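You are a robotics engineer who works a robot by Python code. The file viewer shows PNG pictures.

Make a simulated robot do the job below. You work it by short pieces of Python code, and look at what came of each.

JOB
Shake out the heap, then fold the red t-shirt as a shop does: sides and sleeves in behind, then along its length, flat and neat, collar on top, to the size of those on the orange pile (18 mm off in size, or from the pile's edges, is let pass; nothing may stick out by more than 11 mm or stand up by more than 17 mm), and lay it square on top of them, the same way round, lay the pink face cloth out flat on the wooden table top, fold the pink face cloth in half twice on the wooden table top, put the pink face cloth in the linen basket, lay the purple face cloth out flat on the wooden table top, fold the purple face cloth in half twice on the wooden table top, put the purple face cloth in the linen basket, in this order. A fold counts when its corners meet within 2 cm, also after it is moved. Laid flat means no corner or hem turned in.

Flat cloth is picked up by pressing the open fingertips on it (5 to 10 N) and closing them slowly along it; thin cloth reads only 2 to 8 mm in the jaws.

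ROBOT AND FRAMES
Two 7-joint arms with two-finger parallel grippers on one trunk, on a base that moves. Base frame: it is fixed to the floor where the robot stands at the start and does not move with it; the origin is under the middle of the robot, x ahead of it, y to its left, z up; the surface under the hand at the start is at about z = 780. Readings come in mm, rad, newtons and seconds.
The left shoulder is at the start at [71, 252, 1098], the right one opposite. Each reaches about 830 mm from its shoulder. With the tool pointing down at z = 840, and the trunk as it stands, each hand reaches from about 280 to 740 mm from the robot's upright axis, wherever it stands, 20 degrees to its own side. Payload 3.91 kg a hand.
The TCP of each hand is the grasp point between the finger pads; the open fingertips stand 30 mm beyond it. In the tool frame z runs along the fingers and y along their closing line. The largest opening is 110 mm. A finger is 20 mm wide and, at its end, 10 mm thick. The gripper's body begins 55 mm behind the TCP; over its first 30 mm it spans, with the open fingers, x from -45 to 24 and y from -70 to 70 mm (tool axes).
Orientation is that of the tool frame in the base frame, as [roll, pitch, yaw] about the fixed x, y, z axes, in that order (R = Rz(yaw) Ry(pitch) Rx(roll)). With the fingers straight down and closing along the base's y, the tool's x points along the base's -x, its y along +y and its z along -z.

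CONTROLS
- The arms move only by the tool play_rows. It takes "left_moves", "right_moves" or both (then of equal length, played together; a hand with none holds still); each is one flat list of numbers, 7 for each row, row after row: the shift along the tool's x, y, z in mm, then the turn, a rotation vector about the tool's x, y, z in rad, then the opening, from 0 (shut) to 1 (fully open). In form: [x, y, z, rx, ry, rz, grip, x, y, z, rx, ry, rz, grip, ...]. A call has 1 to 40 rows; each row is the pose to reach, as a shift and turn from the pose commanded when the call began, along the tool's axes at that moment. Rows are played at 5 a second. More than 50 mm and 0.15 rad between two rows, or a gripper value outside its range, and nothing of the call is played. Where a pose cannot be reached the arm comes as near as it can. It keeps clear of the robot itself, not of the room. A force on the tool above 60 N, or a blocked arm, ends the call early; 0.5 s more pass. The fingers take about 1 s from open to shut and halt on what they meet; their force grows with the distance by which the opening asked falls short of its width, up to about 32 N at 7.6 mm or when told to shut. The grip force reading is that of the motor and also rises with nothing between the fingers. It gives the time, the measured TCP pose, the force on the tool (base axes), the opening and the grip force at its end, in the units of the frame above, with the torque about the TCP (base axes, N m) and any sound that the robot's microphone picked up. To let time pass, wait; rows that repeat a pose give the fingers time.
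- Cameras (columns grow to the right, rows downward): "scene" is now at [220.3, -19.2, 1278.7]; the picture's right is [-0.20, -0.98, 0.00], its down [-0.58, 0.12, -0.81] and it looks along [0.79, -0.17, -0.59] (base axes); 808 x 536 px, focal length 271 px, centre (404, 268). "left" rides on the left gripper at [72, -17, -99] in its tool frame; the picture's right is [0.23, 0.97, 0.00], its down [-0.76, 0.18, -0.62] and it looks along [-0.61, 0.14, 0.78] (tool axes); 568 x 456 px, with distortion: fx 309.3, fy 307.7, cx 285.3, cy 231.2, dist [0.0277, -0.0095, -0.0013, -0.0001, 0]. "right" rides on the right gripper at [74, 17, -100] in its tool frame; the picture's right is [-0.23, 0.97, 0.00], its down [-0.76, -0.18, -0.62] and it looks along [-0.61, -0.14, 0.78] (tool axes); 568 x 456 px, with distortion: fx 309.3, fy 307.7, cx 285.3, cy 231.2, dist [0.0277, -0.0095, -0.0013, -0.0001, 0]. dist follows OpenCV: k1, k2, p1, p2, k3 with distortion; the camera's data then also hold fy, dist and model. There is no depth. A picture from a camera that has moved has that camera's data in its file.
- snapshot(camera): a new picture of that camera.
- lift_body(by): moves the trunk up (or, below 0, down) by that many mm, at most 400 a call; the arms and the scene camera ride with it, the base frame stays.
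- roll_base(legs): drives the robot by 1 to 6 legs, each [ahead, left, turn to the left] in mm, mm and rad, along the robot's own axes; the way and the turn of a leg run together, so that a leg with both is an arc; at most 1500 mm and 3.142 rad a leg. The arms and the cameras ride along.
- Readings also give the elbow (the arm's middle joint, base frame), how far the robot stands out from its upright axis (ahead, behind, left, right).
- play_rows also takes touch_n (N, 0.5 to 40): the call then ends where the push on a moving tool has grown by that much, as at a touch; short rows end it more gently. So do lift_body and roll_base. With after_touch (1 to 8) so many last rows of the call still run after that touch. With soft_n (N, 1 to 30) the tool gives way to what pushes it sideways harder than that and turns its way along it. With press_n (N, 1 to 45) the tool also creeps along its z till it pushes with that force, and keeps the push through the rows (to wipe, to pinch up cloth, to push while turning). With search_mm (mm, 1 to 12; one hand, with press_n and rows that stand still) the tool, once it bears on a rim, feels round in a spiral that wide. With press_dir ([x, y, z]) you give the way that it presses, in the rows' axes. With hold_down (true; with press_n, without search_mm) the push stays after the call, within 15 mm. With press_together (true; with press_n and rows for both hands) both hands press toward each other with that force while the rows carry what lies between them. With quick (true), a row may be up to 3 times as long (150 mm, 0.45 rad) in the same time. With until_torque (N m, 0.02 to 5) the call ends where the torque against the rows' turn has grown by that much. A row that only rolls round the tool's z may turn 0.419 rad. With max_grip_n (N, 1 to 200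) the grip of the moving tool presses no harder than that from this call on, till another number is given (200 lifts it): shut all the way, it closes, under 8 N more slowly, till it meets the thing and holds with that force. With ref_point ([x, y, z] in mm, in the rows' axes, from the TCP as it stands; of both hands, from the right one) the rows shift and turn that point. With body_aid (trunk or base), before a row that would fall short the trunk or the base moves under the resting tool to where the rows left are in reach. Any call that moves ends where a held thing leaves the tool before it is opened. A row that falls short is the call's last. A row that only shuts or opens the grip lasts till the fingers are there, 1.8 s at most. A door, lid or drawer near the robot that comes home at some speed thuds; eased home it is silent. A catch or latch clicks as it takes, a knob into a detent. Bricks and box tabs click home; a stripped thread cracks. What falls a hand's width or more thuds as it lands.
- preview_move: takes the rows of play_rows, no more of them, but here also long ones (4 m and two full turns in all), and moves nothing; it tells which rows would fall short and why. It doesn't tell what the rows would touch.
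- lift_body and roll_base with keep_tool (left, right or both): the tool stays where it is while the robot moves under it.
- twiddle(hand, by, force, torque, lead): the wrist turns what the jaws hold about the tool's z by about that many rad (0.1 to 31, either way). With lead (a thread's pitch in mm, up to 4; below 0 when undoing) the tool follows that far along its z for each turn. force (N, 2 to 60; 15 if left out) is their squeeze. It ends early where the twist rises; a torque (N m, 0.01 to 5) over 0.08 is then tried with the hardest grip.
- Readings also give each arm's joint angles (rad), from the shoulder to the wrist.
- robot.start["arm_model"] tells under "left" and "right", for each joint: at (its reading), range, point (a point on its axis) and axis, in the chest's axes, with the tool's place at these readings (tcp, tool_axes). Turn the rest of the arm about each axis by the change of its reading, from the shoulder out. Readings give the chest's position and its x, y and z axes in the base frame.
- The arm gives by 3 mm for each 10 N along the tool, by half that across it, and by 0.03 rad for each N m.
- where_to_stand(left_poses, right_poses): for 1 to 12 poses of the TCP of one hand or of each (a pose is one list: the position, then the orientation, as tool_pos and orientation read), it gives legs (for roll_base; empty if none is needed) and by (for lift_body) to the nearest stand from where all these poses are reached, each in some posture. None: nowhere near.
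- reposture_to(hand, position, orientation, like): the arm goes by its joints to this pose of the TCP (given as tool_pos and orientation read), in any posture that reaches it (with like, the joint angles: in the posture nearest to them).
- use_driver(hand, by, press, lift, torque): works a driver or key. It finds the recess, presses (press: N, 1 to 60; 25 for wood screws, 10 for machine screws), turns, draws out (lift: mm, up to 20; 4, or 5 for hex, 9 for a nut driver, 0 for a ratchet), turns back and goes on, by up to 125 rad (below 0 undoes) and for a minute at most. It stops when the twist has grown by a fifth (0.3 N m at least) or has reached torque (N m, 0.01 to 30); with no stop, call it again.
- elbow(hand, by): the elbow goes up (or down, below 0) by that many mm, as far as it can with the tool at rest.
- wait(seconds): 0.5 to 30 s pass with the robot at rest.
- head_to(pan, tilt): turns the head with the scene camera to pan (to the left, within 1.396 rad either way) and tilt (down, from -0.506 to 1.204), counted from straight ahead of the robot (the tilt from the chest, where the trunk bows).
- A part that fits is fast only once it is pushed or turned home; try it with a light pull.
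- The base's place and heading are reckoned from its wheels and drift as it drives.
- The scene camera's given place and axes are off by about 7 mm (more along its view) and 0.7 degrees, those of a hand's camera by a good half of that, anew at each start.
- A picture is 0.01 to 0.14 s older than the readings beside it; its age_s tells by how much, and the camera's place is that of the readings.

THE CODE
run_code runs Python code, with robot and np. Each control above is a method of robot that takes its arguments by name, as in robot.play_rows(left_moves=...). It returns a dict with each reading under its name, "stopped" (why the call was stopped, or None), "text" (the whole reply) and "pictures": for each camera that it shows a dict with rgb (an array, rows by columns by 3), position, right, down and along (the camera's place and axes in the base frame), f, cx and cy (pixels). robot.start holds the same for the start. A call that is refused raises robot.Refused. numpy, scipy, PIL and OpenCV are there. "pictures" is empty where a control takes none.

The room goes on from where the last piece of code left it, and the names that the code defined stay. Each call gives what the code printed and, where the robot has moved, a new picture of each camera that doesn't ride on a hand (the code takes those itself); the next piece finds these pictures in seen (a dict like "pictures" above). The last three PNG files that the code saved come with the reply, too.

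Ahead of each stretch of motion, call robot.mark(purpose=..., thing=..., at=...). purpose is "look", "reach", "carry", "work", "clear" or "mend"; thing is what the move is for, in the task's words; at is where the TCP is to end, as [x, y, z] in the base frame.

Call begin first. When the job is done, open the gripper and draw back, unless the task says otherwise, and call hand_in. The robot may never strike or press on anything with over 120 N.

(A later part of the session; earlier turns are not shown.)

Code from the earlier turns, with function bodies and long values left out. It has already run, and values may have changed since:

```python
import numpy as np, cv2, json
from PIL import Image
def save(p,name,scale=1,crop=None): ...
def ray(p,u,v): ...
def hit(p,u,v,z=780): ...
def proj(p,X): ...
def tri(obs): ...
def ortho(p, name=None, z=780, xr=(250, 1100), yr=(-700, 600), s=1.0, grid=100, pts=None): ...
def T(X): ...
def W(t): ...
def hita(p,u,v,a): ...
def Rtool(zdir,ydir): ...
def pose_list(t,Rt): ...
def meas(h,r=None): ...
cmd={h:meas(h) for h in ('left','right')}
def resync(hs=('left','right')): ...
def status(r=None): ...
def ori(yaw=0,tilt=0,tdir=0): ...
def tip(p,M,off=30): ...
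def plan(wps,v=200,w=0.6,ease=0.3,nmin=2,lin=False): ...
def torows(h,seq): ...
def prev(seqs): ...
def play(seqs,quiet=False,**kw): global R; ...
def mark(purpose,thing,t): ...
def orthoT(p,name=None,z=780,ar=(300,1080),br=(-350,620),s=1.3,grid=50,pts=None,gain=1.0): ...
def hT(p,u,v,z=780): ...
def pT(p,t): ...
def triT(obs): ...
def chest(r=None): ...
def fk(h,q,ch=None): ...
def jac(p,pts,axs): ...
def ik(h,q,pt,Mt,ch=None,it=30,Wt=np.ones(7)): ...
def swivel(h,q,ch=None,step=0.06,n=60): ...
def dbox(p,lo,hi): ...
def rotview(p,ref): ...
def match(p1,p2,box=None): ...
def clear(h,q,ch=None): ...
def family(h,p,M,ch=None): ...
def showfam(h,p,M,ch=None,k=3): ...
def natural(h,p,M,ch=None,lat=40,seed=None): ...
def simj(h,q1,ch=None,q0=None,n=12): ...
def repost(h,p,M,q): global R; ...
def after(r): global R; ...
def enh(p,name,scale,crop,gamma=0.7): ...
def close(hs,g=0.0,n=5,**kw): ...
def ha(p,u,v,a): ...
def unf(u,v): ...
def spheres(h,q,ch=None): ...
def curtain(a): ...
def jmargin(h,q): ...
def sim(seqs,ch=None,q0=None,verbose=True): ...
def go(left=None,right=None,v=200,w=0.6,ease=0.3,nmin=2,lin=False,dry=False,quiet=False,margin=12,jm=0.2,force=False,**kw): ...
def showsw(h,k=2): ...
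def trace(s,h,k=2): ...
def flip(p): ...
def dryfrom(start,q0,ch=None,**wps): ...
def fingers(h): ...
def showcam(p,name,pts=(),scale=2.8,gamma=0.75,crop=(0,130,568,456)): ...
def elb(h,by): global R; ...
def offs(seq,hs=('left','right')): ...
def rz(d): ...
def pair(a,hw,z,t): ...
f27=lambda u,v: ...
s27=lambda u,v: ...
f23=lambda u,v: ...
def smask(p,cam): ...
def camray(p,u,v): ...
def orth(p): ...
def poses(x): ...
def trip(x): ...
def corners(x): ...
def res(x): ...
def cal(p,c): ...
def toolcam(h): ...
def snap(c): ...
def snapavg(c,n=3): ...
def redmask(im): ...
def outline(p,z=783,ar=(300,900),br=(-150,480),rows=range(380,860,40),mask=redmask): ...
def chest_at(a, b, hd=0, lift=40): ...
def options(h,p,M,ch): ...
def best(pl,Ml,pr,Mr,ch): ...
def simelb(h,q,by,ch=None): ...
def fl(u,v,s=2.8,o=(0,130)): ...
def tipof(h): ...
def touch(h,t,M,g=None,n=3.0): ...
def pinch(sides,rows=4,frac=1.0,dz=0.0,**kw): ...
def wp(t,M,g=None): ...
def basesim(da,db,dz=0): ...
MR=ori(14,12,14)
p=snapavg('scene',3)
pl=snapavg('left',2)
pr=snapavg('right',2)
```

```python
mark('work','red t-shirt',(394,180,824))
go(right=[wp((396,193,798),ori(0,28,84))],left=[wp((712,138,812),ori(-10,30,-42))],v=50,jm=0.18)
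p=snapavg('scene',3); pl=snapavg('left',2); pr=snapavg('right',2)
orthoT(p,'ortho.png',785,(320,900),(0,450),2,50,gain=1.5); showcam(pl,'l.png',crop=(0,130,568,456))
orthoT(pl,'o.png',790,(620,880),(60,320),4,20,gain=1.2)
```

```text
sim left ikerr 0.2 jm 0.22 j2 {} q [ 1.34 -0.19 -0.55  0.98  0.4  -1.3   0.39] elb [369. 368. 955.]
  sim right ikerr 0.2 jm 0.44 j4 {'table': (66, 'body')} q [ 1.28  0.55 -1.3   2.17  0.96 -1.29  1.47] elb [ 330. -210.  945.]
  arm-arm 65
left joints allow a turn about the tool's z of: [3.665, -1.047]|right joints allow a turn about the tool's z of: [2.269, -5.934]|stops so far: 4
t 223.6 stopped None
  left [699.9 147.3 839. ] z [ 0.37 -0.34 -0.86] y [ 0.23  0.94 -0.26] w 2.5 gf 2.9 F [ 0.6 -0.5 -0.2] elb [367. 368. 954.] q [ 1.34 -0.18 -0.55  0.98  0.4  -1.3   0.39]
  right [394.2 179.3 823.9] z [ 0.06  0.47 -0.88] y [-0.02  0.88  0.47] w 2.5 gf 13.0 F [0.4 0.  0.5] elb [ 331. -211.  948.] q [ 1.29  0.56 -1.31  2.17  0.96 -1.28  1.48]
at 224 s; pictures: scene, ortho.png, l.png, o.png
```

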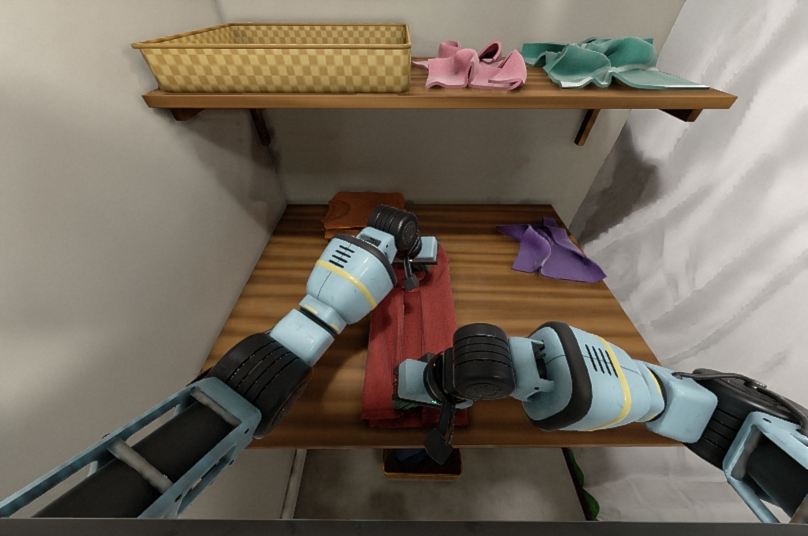

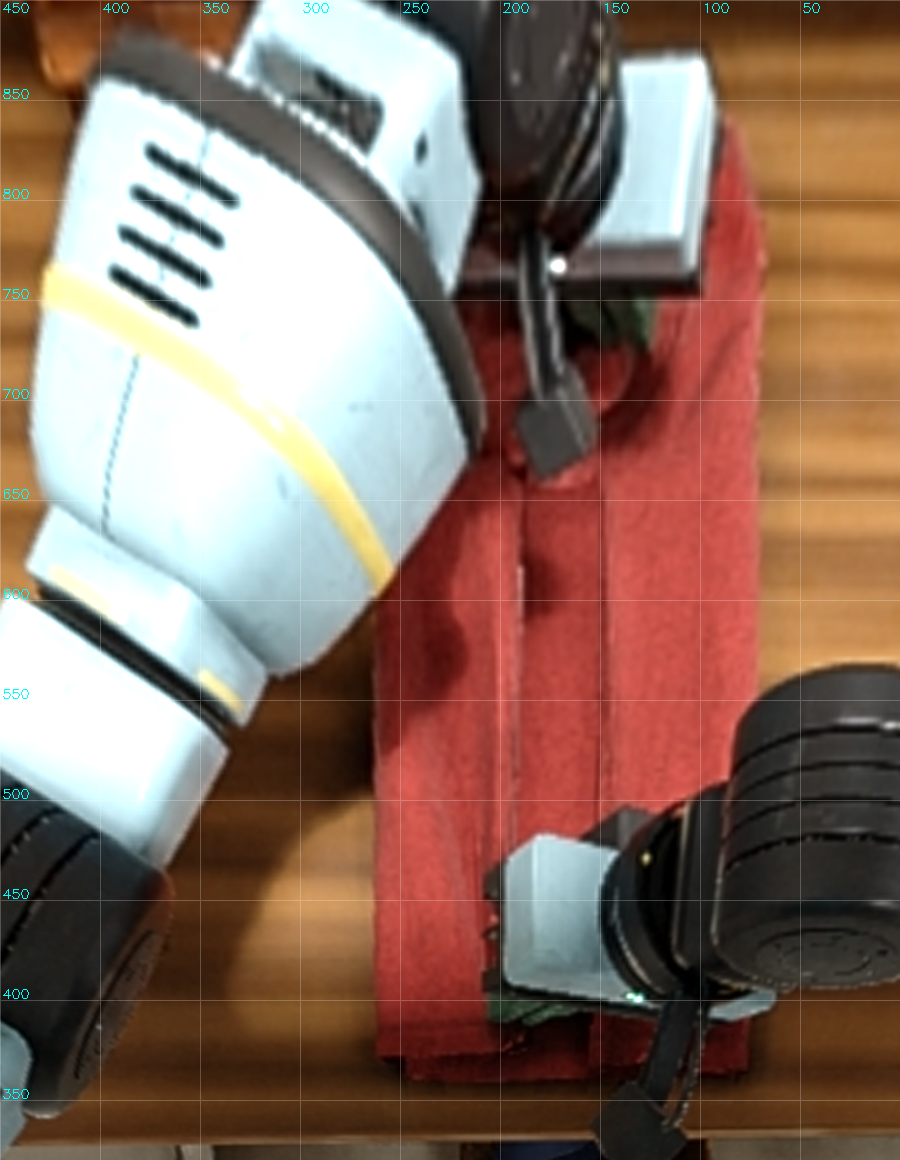

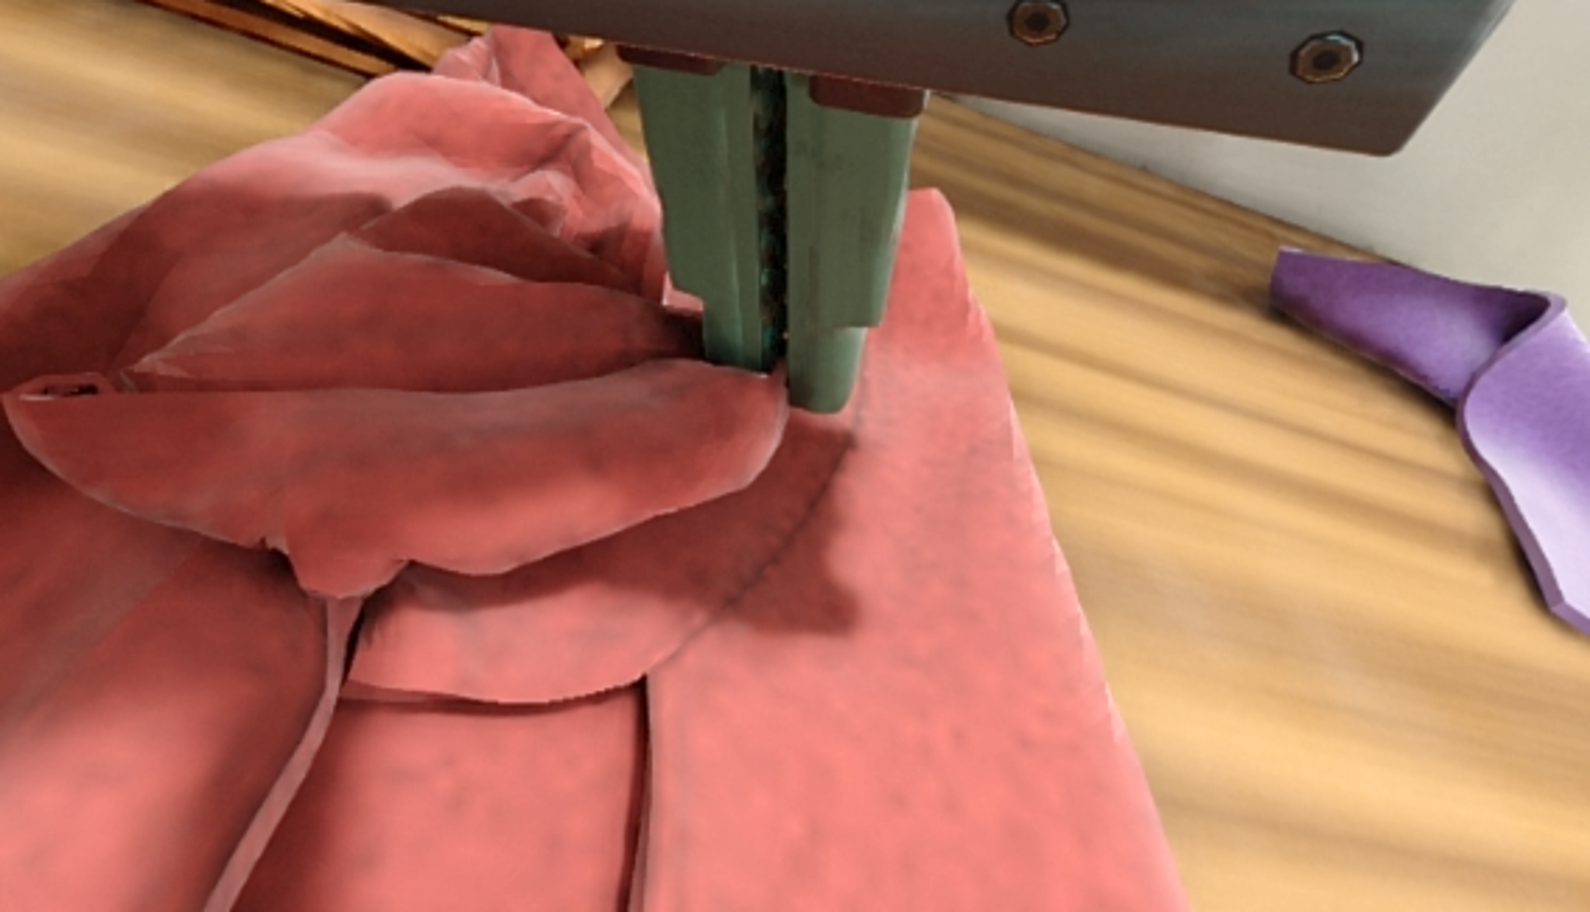

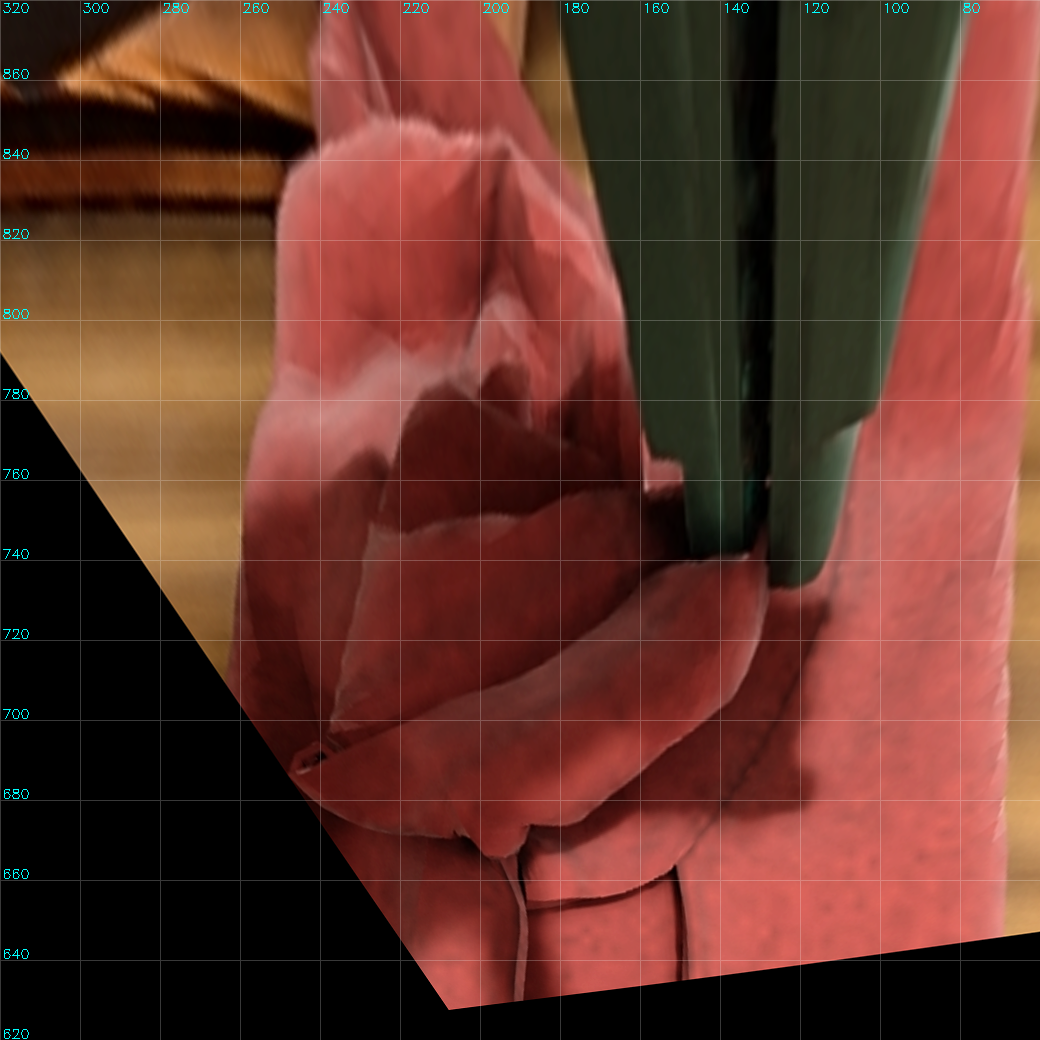

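```python
mark('clear','red t-shirt',(520,100,900))
Mr=cmd['right'][1]; Ml=cmd['left'][1]
go(right=[wp((396,191,796),Mr,0.12),wp((396,178,793),Mr,0.18),wp((397,160,796),Mr,0.18)],
   left=[wp((712,137,810),Ml,0.13),wp((712,133,812),Ml,0.2),wp((710,132,830),Ml,0.22)],v=40,quiet=True,jm=0.15)
pl0=snapavg('left',2)
go(right=[wp((420,135,850),ori(10,25,50),0.25),wp((520,70,880),ori(30,30,35),0.3)],
   left=[wp((705,170,858),ori(-8,27,-25),0.25),wp((700,222,856),ori(-8,22,-8),0.3)],v=150)
p=snapavg('scene',3); pl=snapavg('left',2); pr=snapavg('right',2)
orthoT(p,'ortho.png',785,(320,900),(0,450),2,50,gain=1.5); showcam(pl,'l.png',crop=(0,130,568,456)); showcam(pr,'r.png')
```

```text
left joints allow a turn about the tool's z of: [3.84, -1.047]|right joints allow a turn about the tool's z of: [2.443, -5.585]|stops so far: 4
  sim left ikerr 0.3 jm 0.21 j2 {} q [ 1.38 -0.08 -0.61  1.19  0.28 -1.65  0.47] elb [379. 401. 960.]
  sim right ikerr 0.2 jm 0.25 j4 {'table': (73, 'body')} q [ 1.59  0.83 -1.31  2.22  0.94 -1.3   0.84] elb [ 332. -284. 1043.]
  arm-arm 89
left joints allow a turn about the tool's z of: [3.84, -1.745]|right joints allow a turn about the tool's z of: [3.142, -4.538]|stops so far: 4
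t 228.0 stopped None
  left [688.5 223.6 884.8] z [ 0.37 -0.06 -0.93] y [ 0.14  0.99 -0.01] w 31.8 gf 0.1 F [ 0.4 -0.7 -0.2] elb [380. 404. 961.] q [ 1.38 -0.07 -0.62  1.2   0.31 -1.64  0.48]
  right [507.1  61.3 905.1] z [ 0.41  0.29 -0.86] y [-0.51  0.86  0.05] w 31.5 gf 0.0 F [-0.1 -0.1 -0.1] elb [ 330. -285. 1041.] q [ 1.57  0.83 -1.3   2.22  0.92 -1.3   0.84]
at 228 s; pictures: scene, ortho.png, l.png, r.png
```

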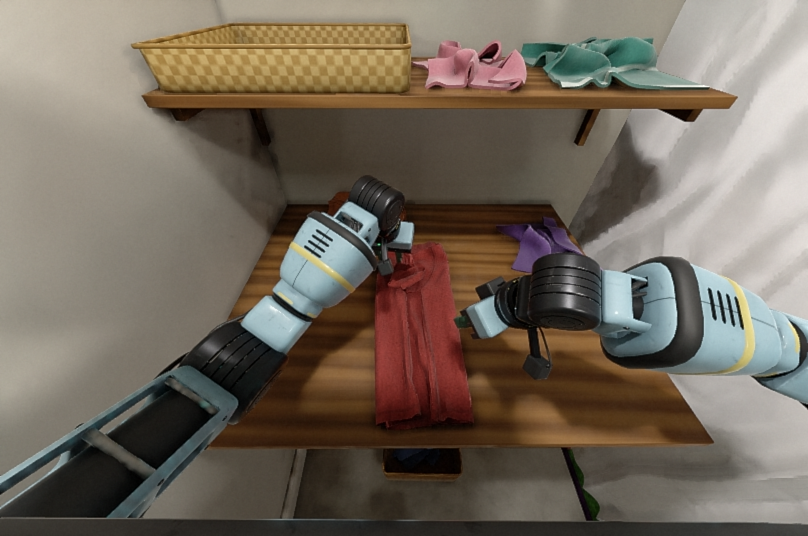

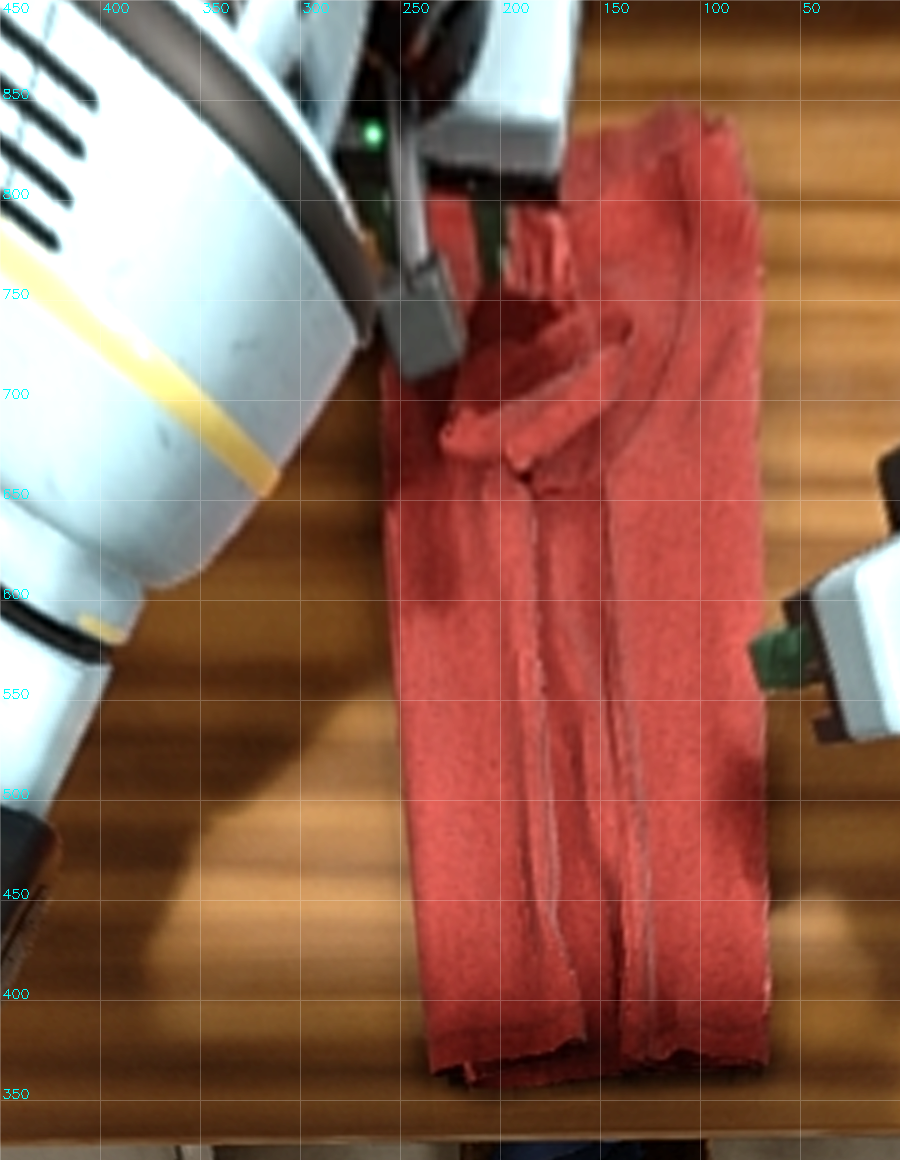

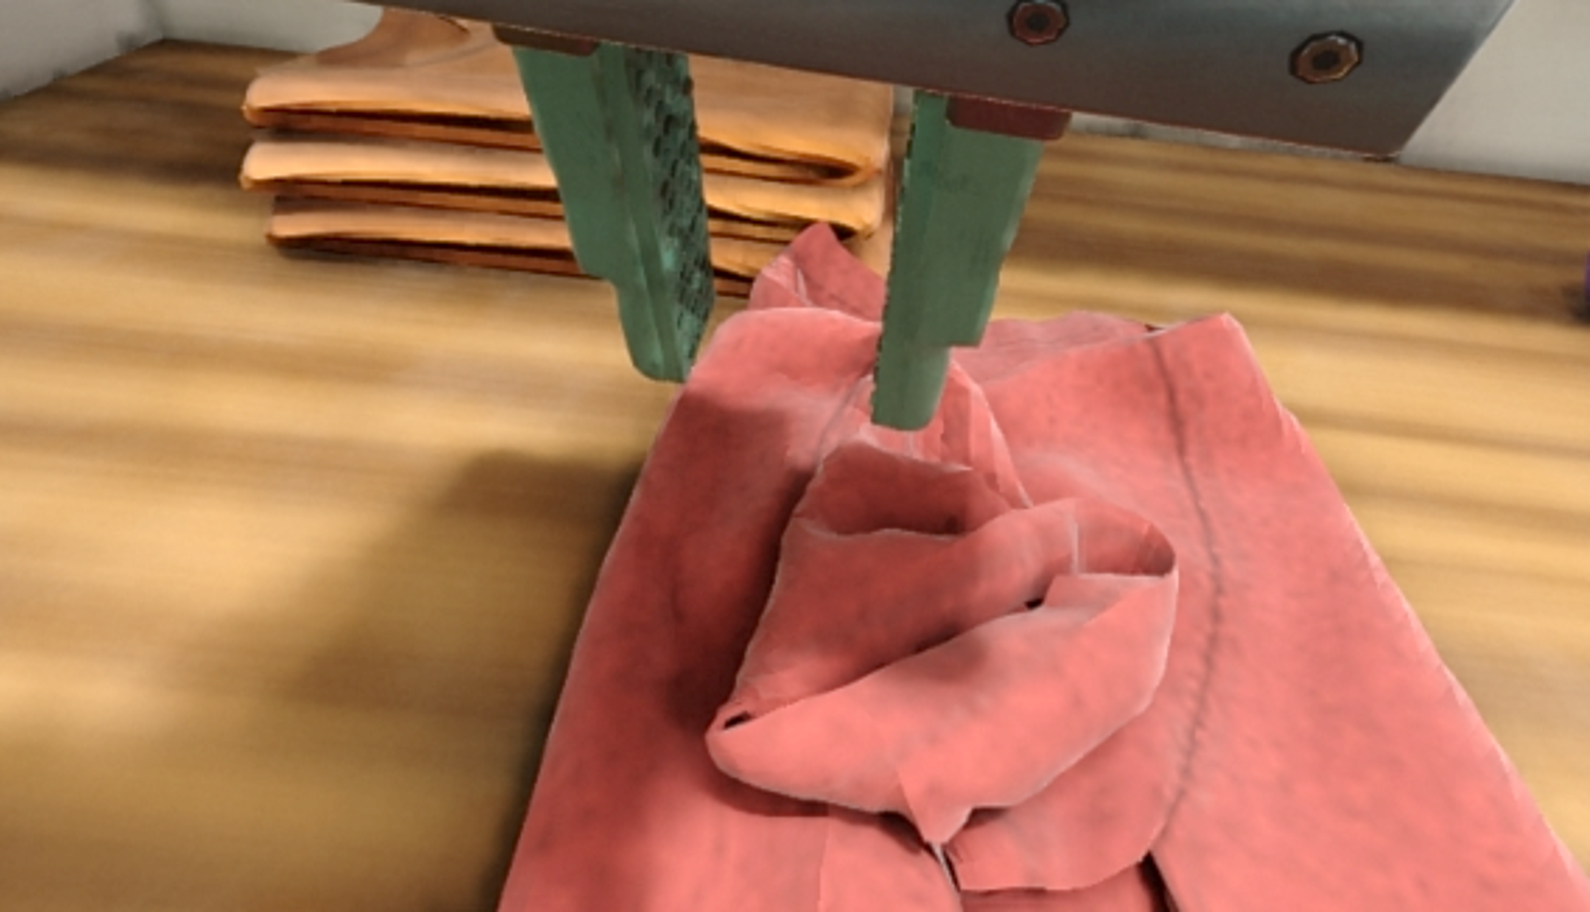

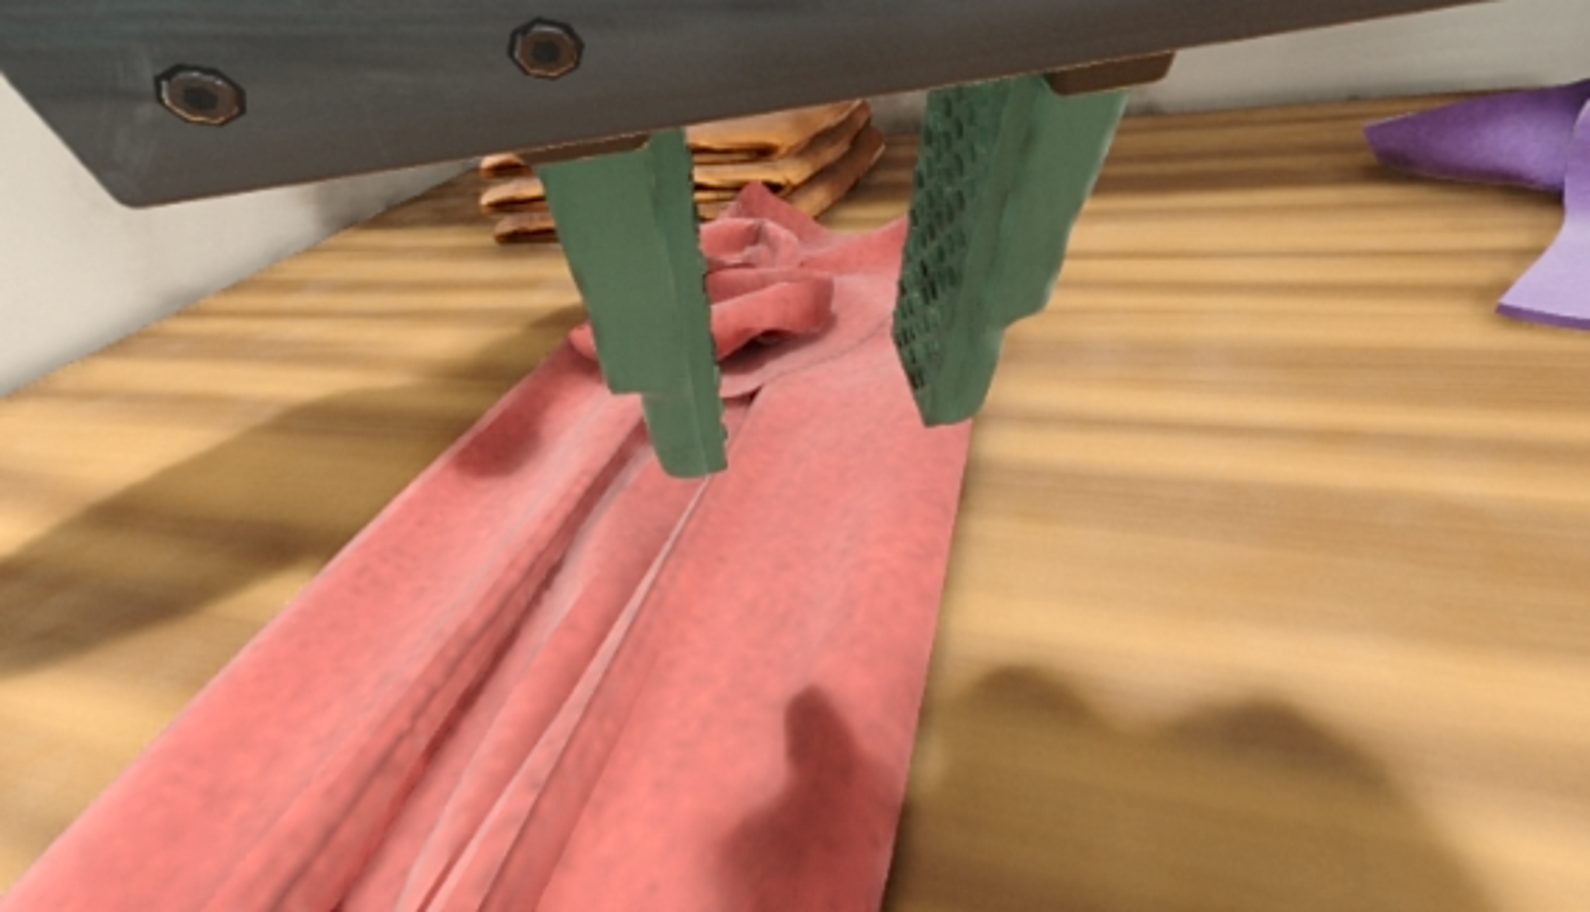

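```python
MS=ori(-55,30,-55)
mark('mend','red t-shirt',tip((706,125,806),MS))
go(left=[wp((704,258,835),ori(-35,27,-35),0.33),wp((706,268,808),MS,0.36),wp((706,245,803),MS,0.36),wp((706,185,803),MS,0.36)],v=90)
pl=snapavg('left',2); showcam(pl,'l.png')
pr=snapavg('right',2); showcam(pr,'r.png')
```

```text
sim left ikerr 0.1 jm 0.35 j2 {'wall': (39, 'elbow'), 'table': (76, 'cam')} q [ 1.36 -0.   -0.66  1.03  0.71 -1.3  -0.4 ] elb [377. 426. 953.]
left joints allow a turn about the tool's z of: [2.793, -2.793]|stops so far: 4
t 231.6 stopped None
  left [697.  197.3 829.4] z [ 0.28 -0.41 -0.87] y [ 0.82  0.57 -0.  ] w 37.8 gf 0.1 F [ 0.4 -0.3 -0.6] elb [375. 425. 952.] q [ 1.35 -0.01 -0.64  1.04  0.7  -1.31 -0.41]
  right [506.7  61.2 905.1] z [ 0.41  0.29 -0.86] y [-0.51  0.86  0.05] w 31.5 gf 0.1 F [ 0.  -0.3  0. ] elb [ 330. -285. 1041.] q [ 1.57  0.83 -1.3   2.22  0.92 -1.3   0.85]
at 232 s; pictures: scene, l.png, r.png
```

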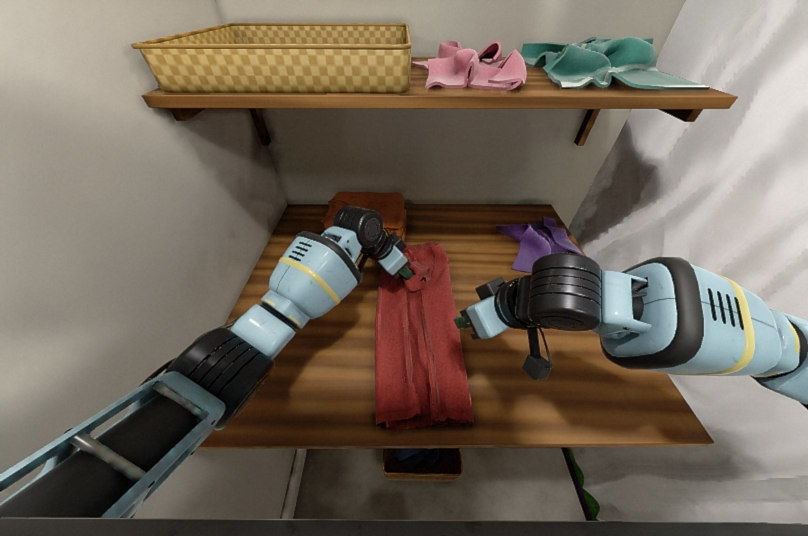

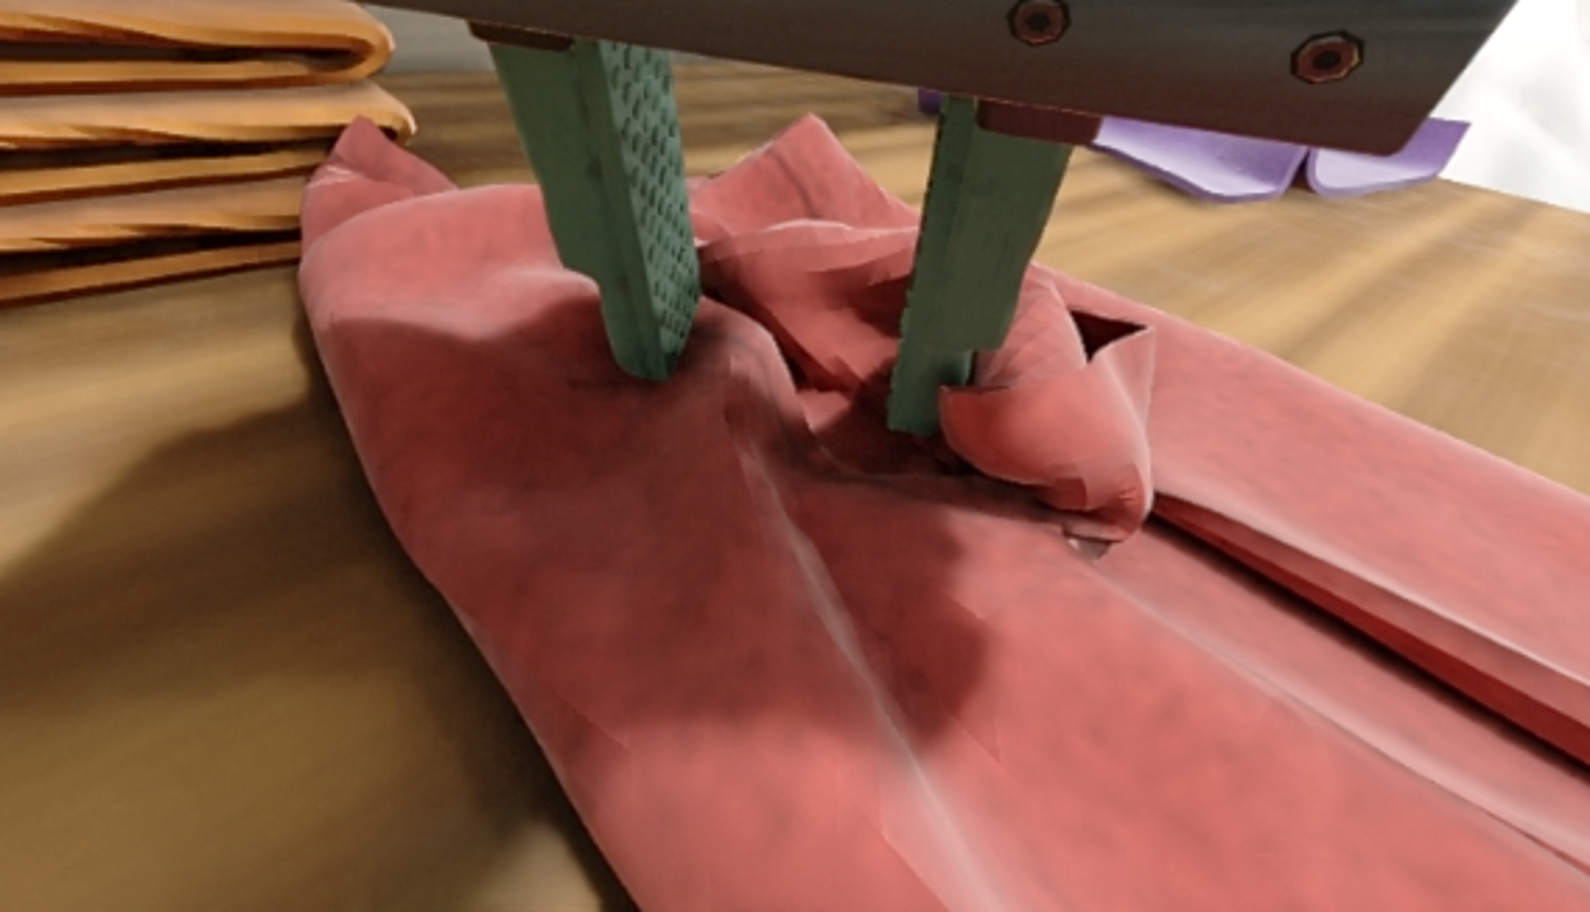

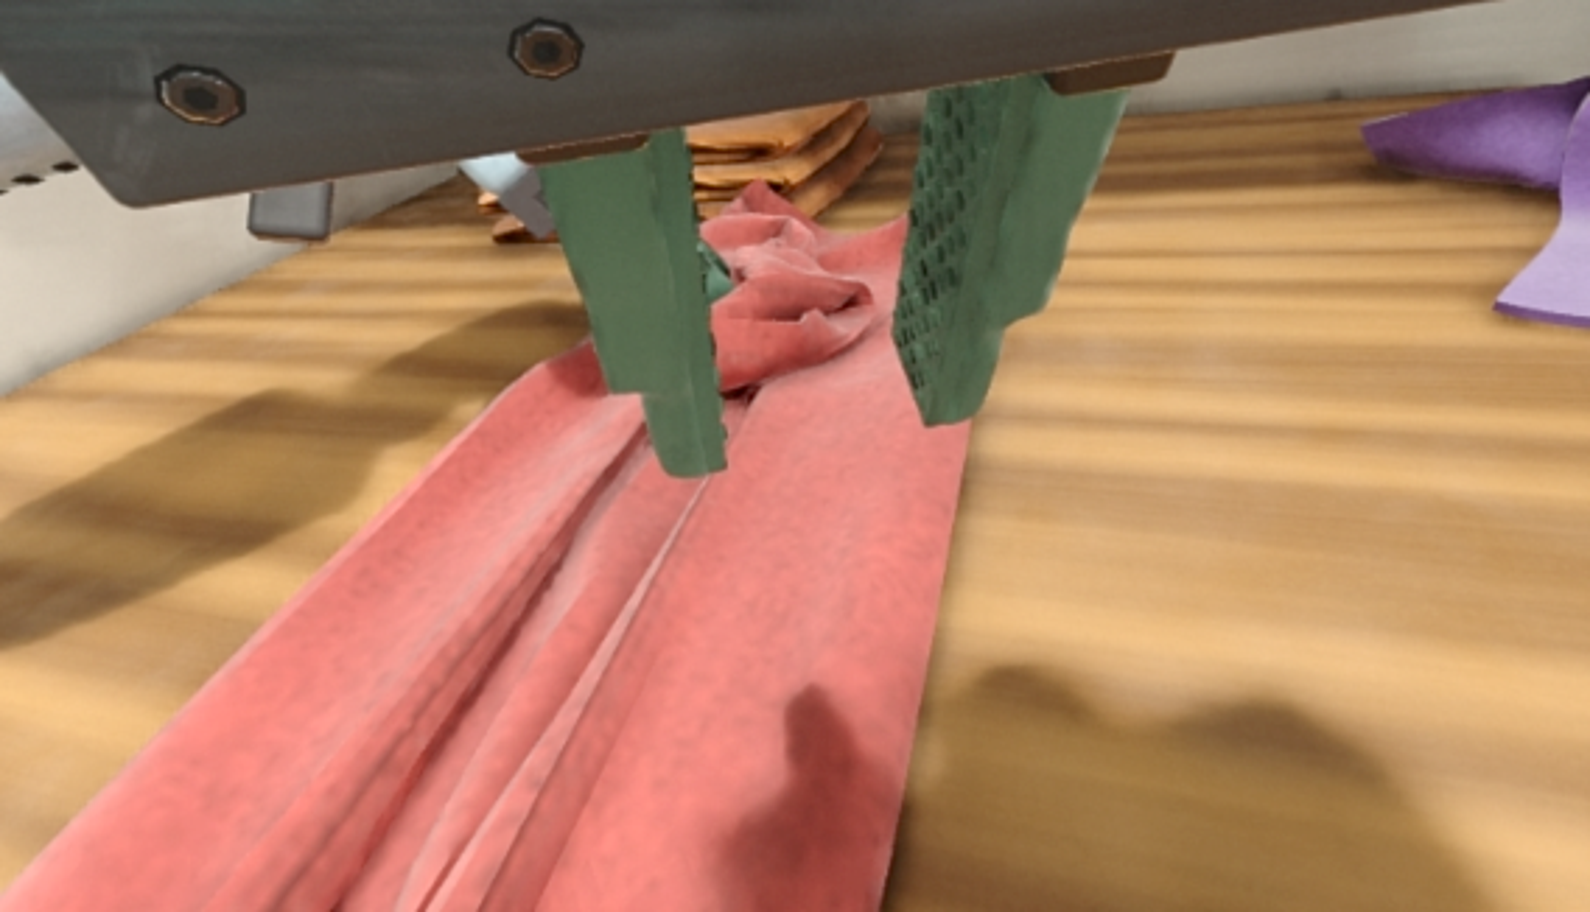

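```python
go(left=[wp((704,150,806),MS,0.36),wp((700,115,809),MS,0.36),wp((696,105,835),MS,0.36),wp((690,160,880),ori(-35,27,-35),0.3),wp((690,240,885),ori(-20,25,-20),0.3)],v=90,jm=0.17)
p=snapavg('scene',3); pl=snapavg('left',2); pr=snapavg('right',2)
orthoT(p,'ortho.png',788,(320,900),(0,450),2,50,gain=1.5); showcam(pl,'l.png',crop=(0,130,568,456)); showcam(pr,'r.png')
```

```text
sim left ikerr 0.2 jm 0.24 j2 {'table': (76, 'cam')} q [ 1.35  0.03 -0.61  1.38  0.42 -1.68  0.29] elb [377. 437. 953.]
left joints allow a turn about the tool's z of: [3.665, -1.92]|stops so far: 4
t 235.2 stopped None
  left [677.5 244.5 912.3] z [ 0.4  -0.15 -0.91] y [ 0.34  0.94 -0.  ] w 34.8 gf 0.0 F [ 0.6 -0.8 -0.3] elb [377. 438. 953.] q [ 1.35  0.03 -0.61  1.38  0.42 -1.68  0.3 ]
  right [506.7  61.  905.1] z [ 0.41  0.29 -0.86] y [-0.51  0.86  0.05] w 31.5 gf 0.0 F [-0.  -0.2  0. ] elb [ 330. -285. 1041.] q [ 1.57  0.83 -1.3   2.22  0.92 -1.3   0.85]
at 235 s; pictures: scene, ortho.png, l.png, r.png
```

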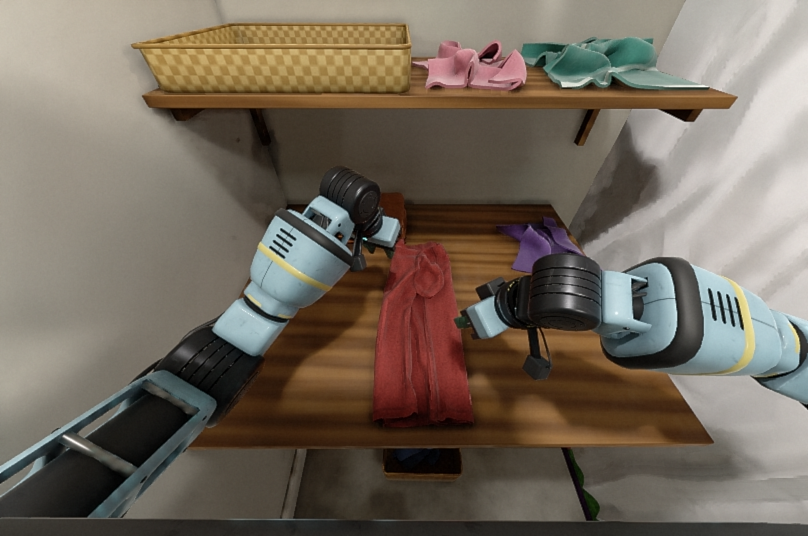

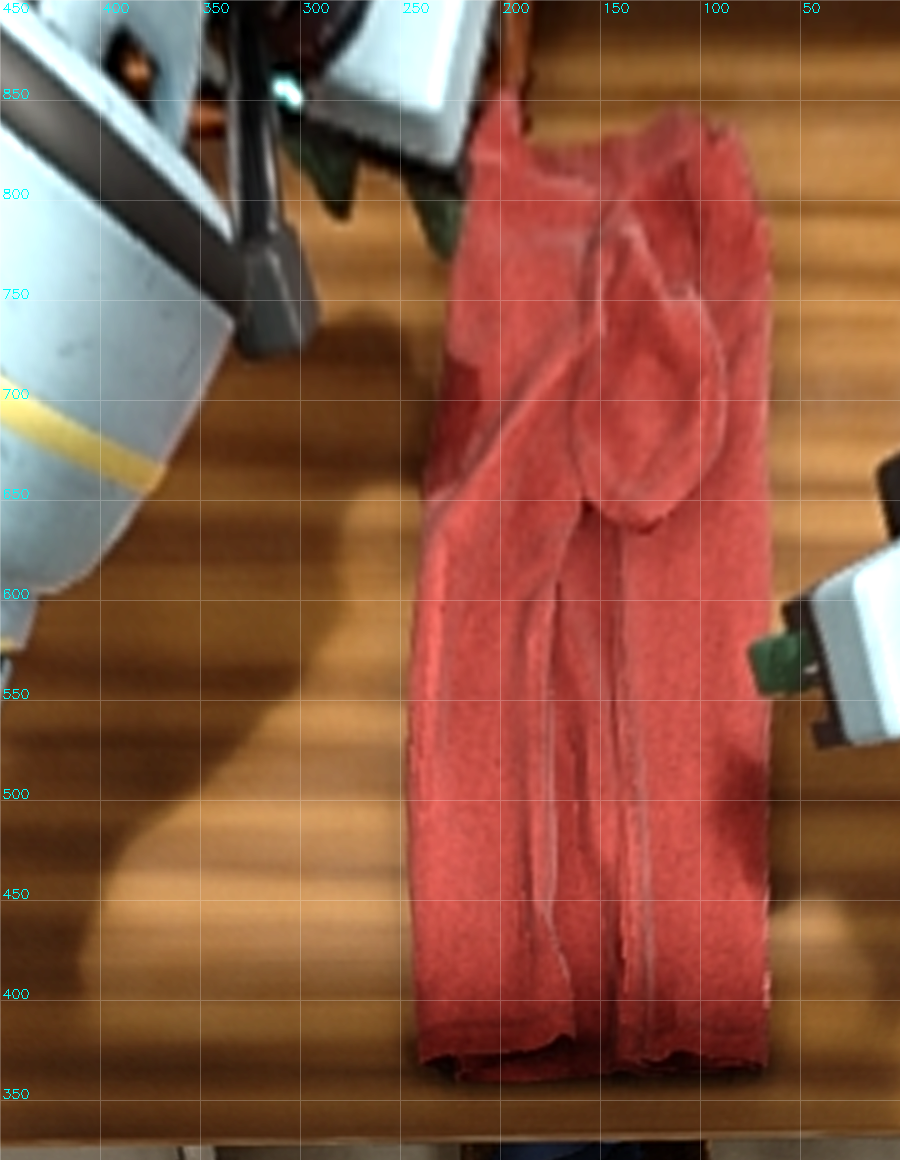

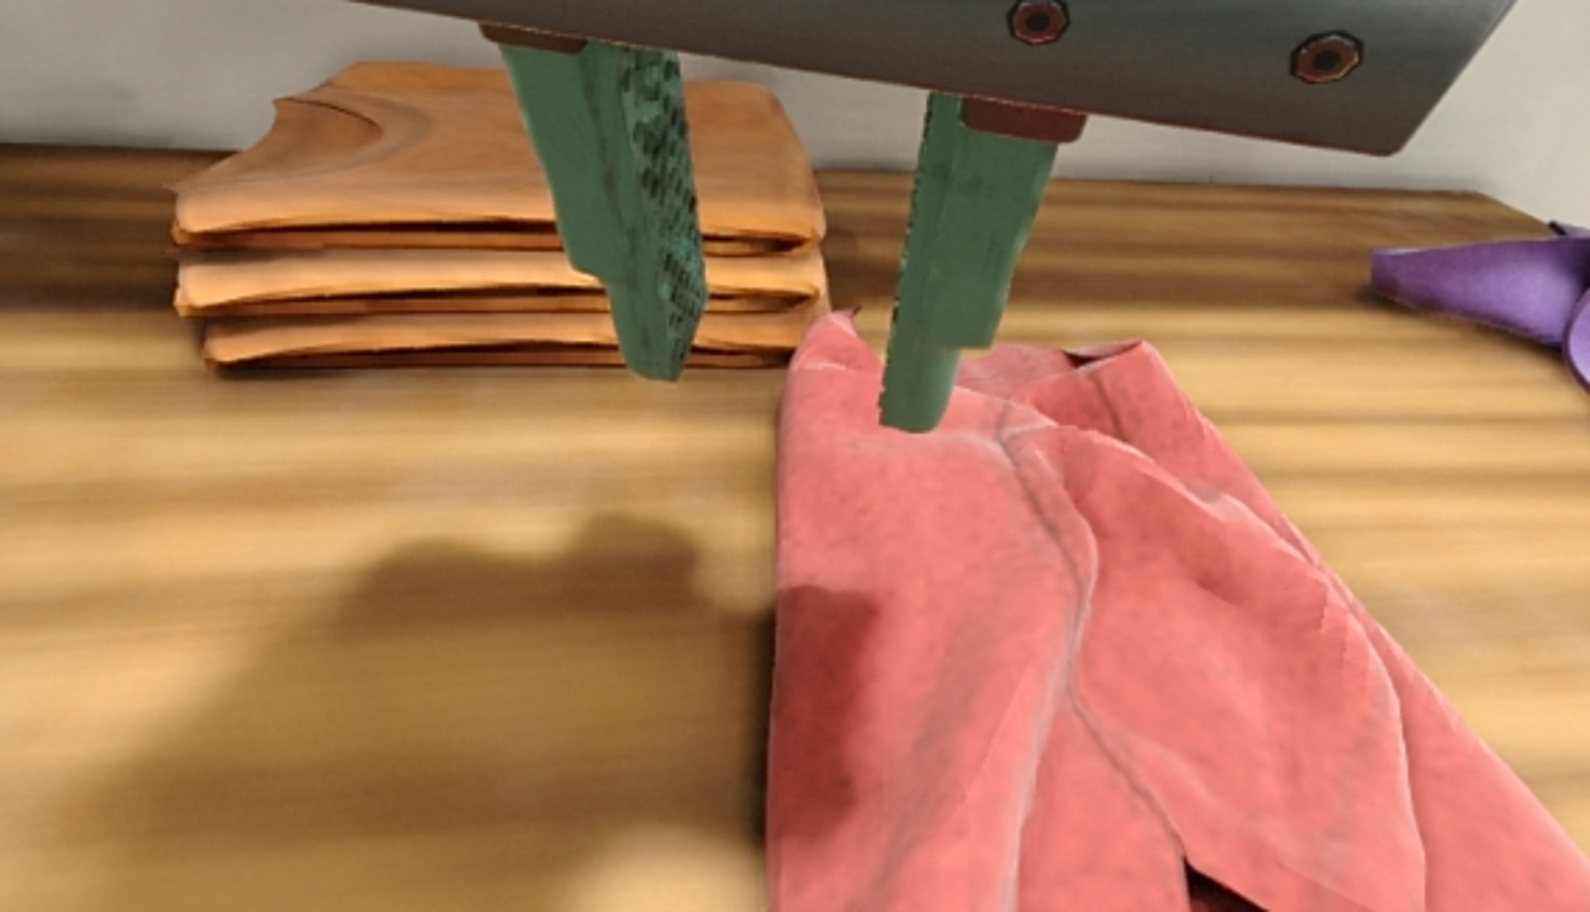

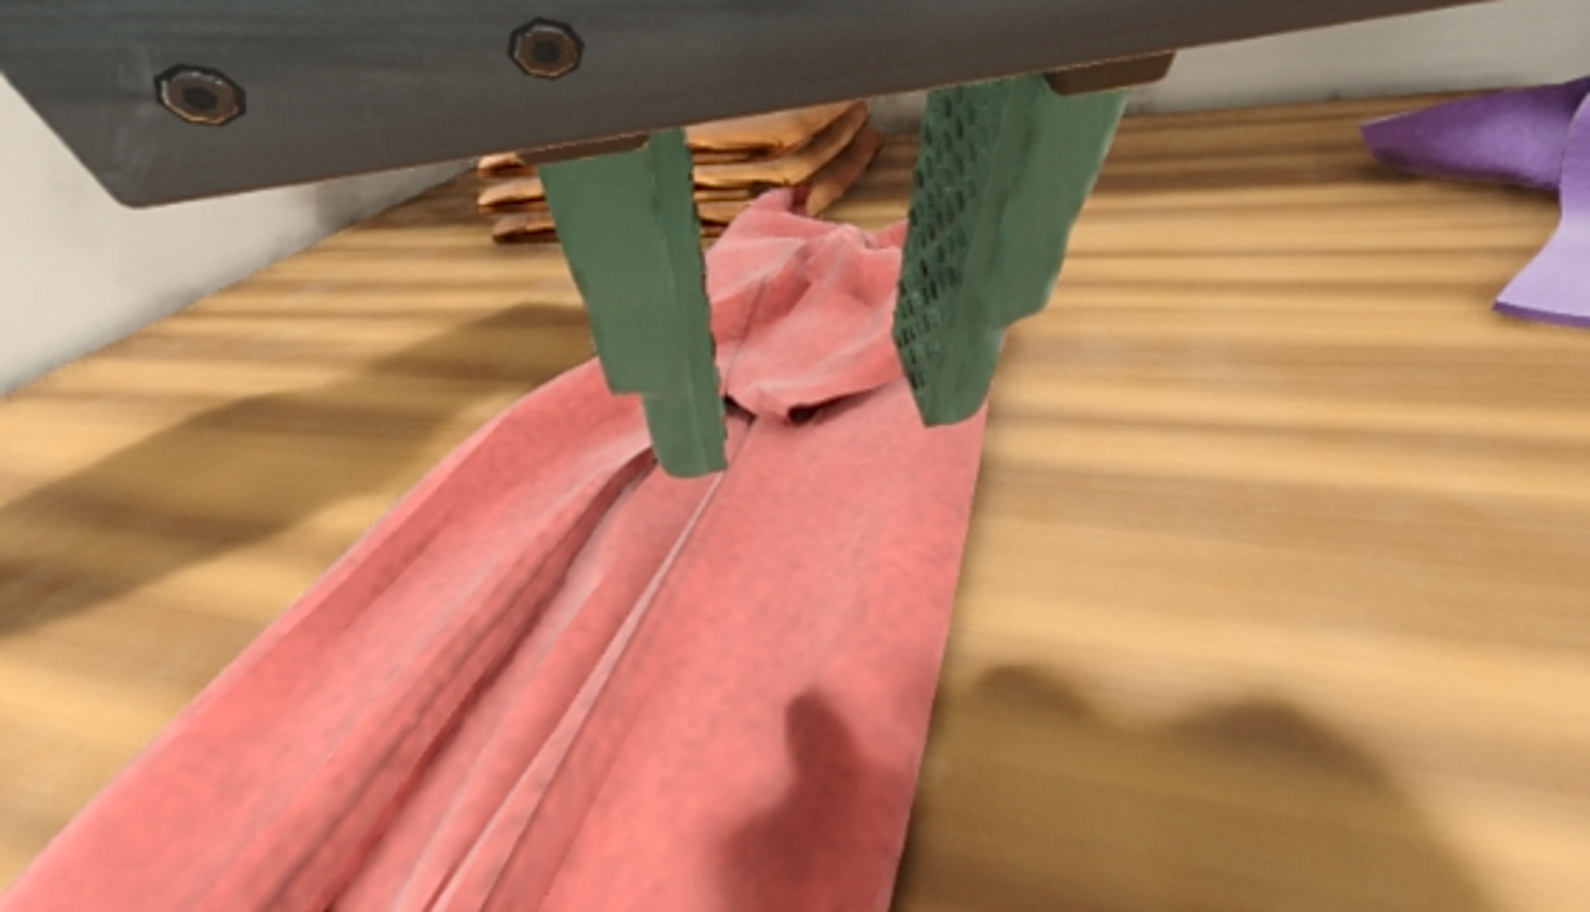

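```python
ims=[]
for z in (798,812):
    ims.append(np.hstack([orthoT(q_,None,z,(620,870),(60,260),2.6,20,gain=g_) for q_,g_ in ((p,1.5),(pl,1.2),(pr,1.1))]))
Image.fromarray(np.vstack(ims)).save('o.png'); print(T(pl['position']),T(pr['position']))
```

```text
[562.2  267.37 974.94] [402.14  20.01 953.39]
at 235 s; pictures: o.png
```

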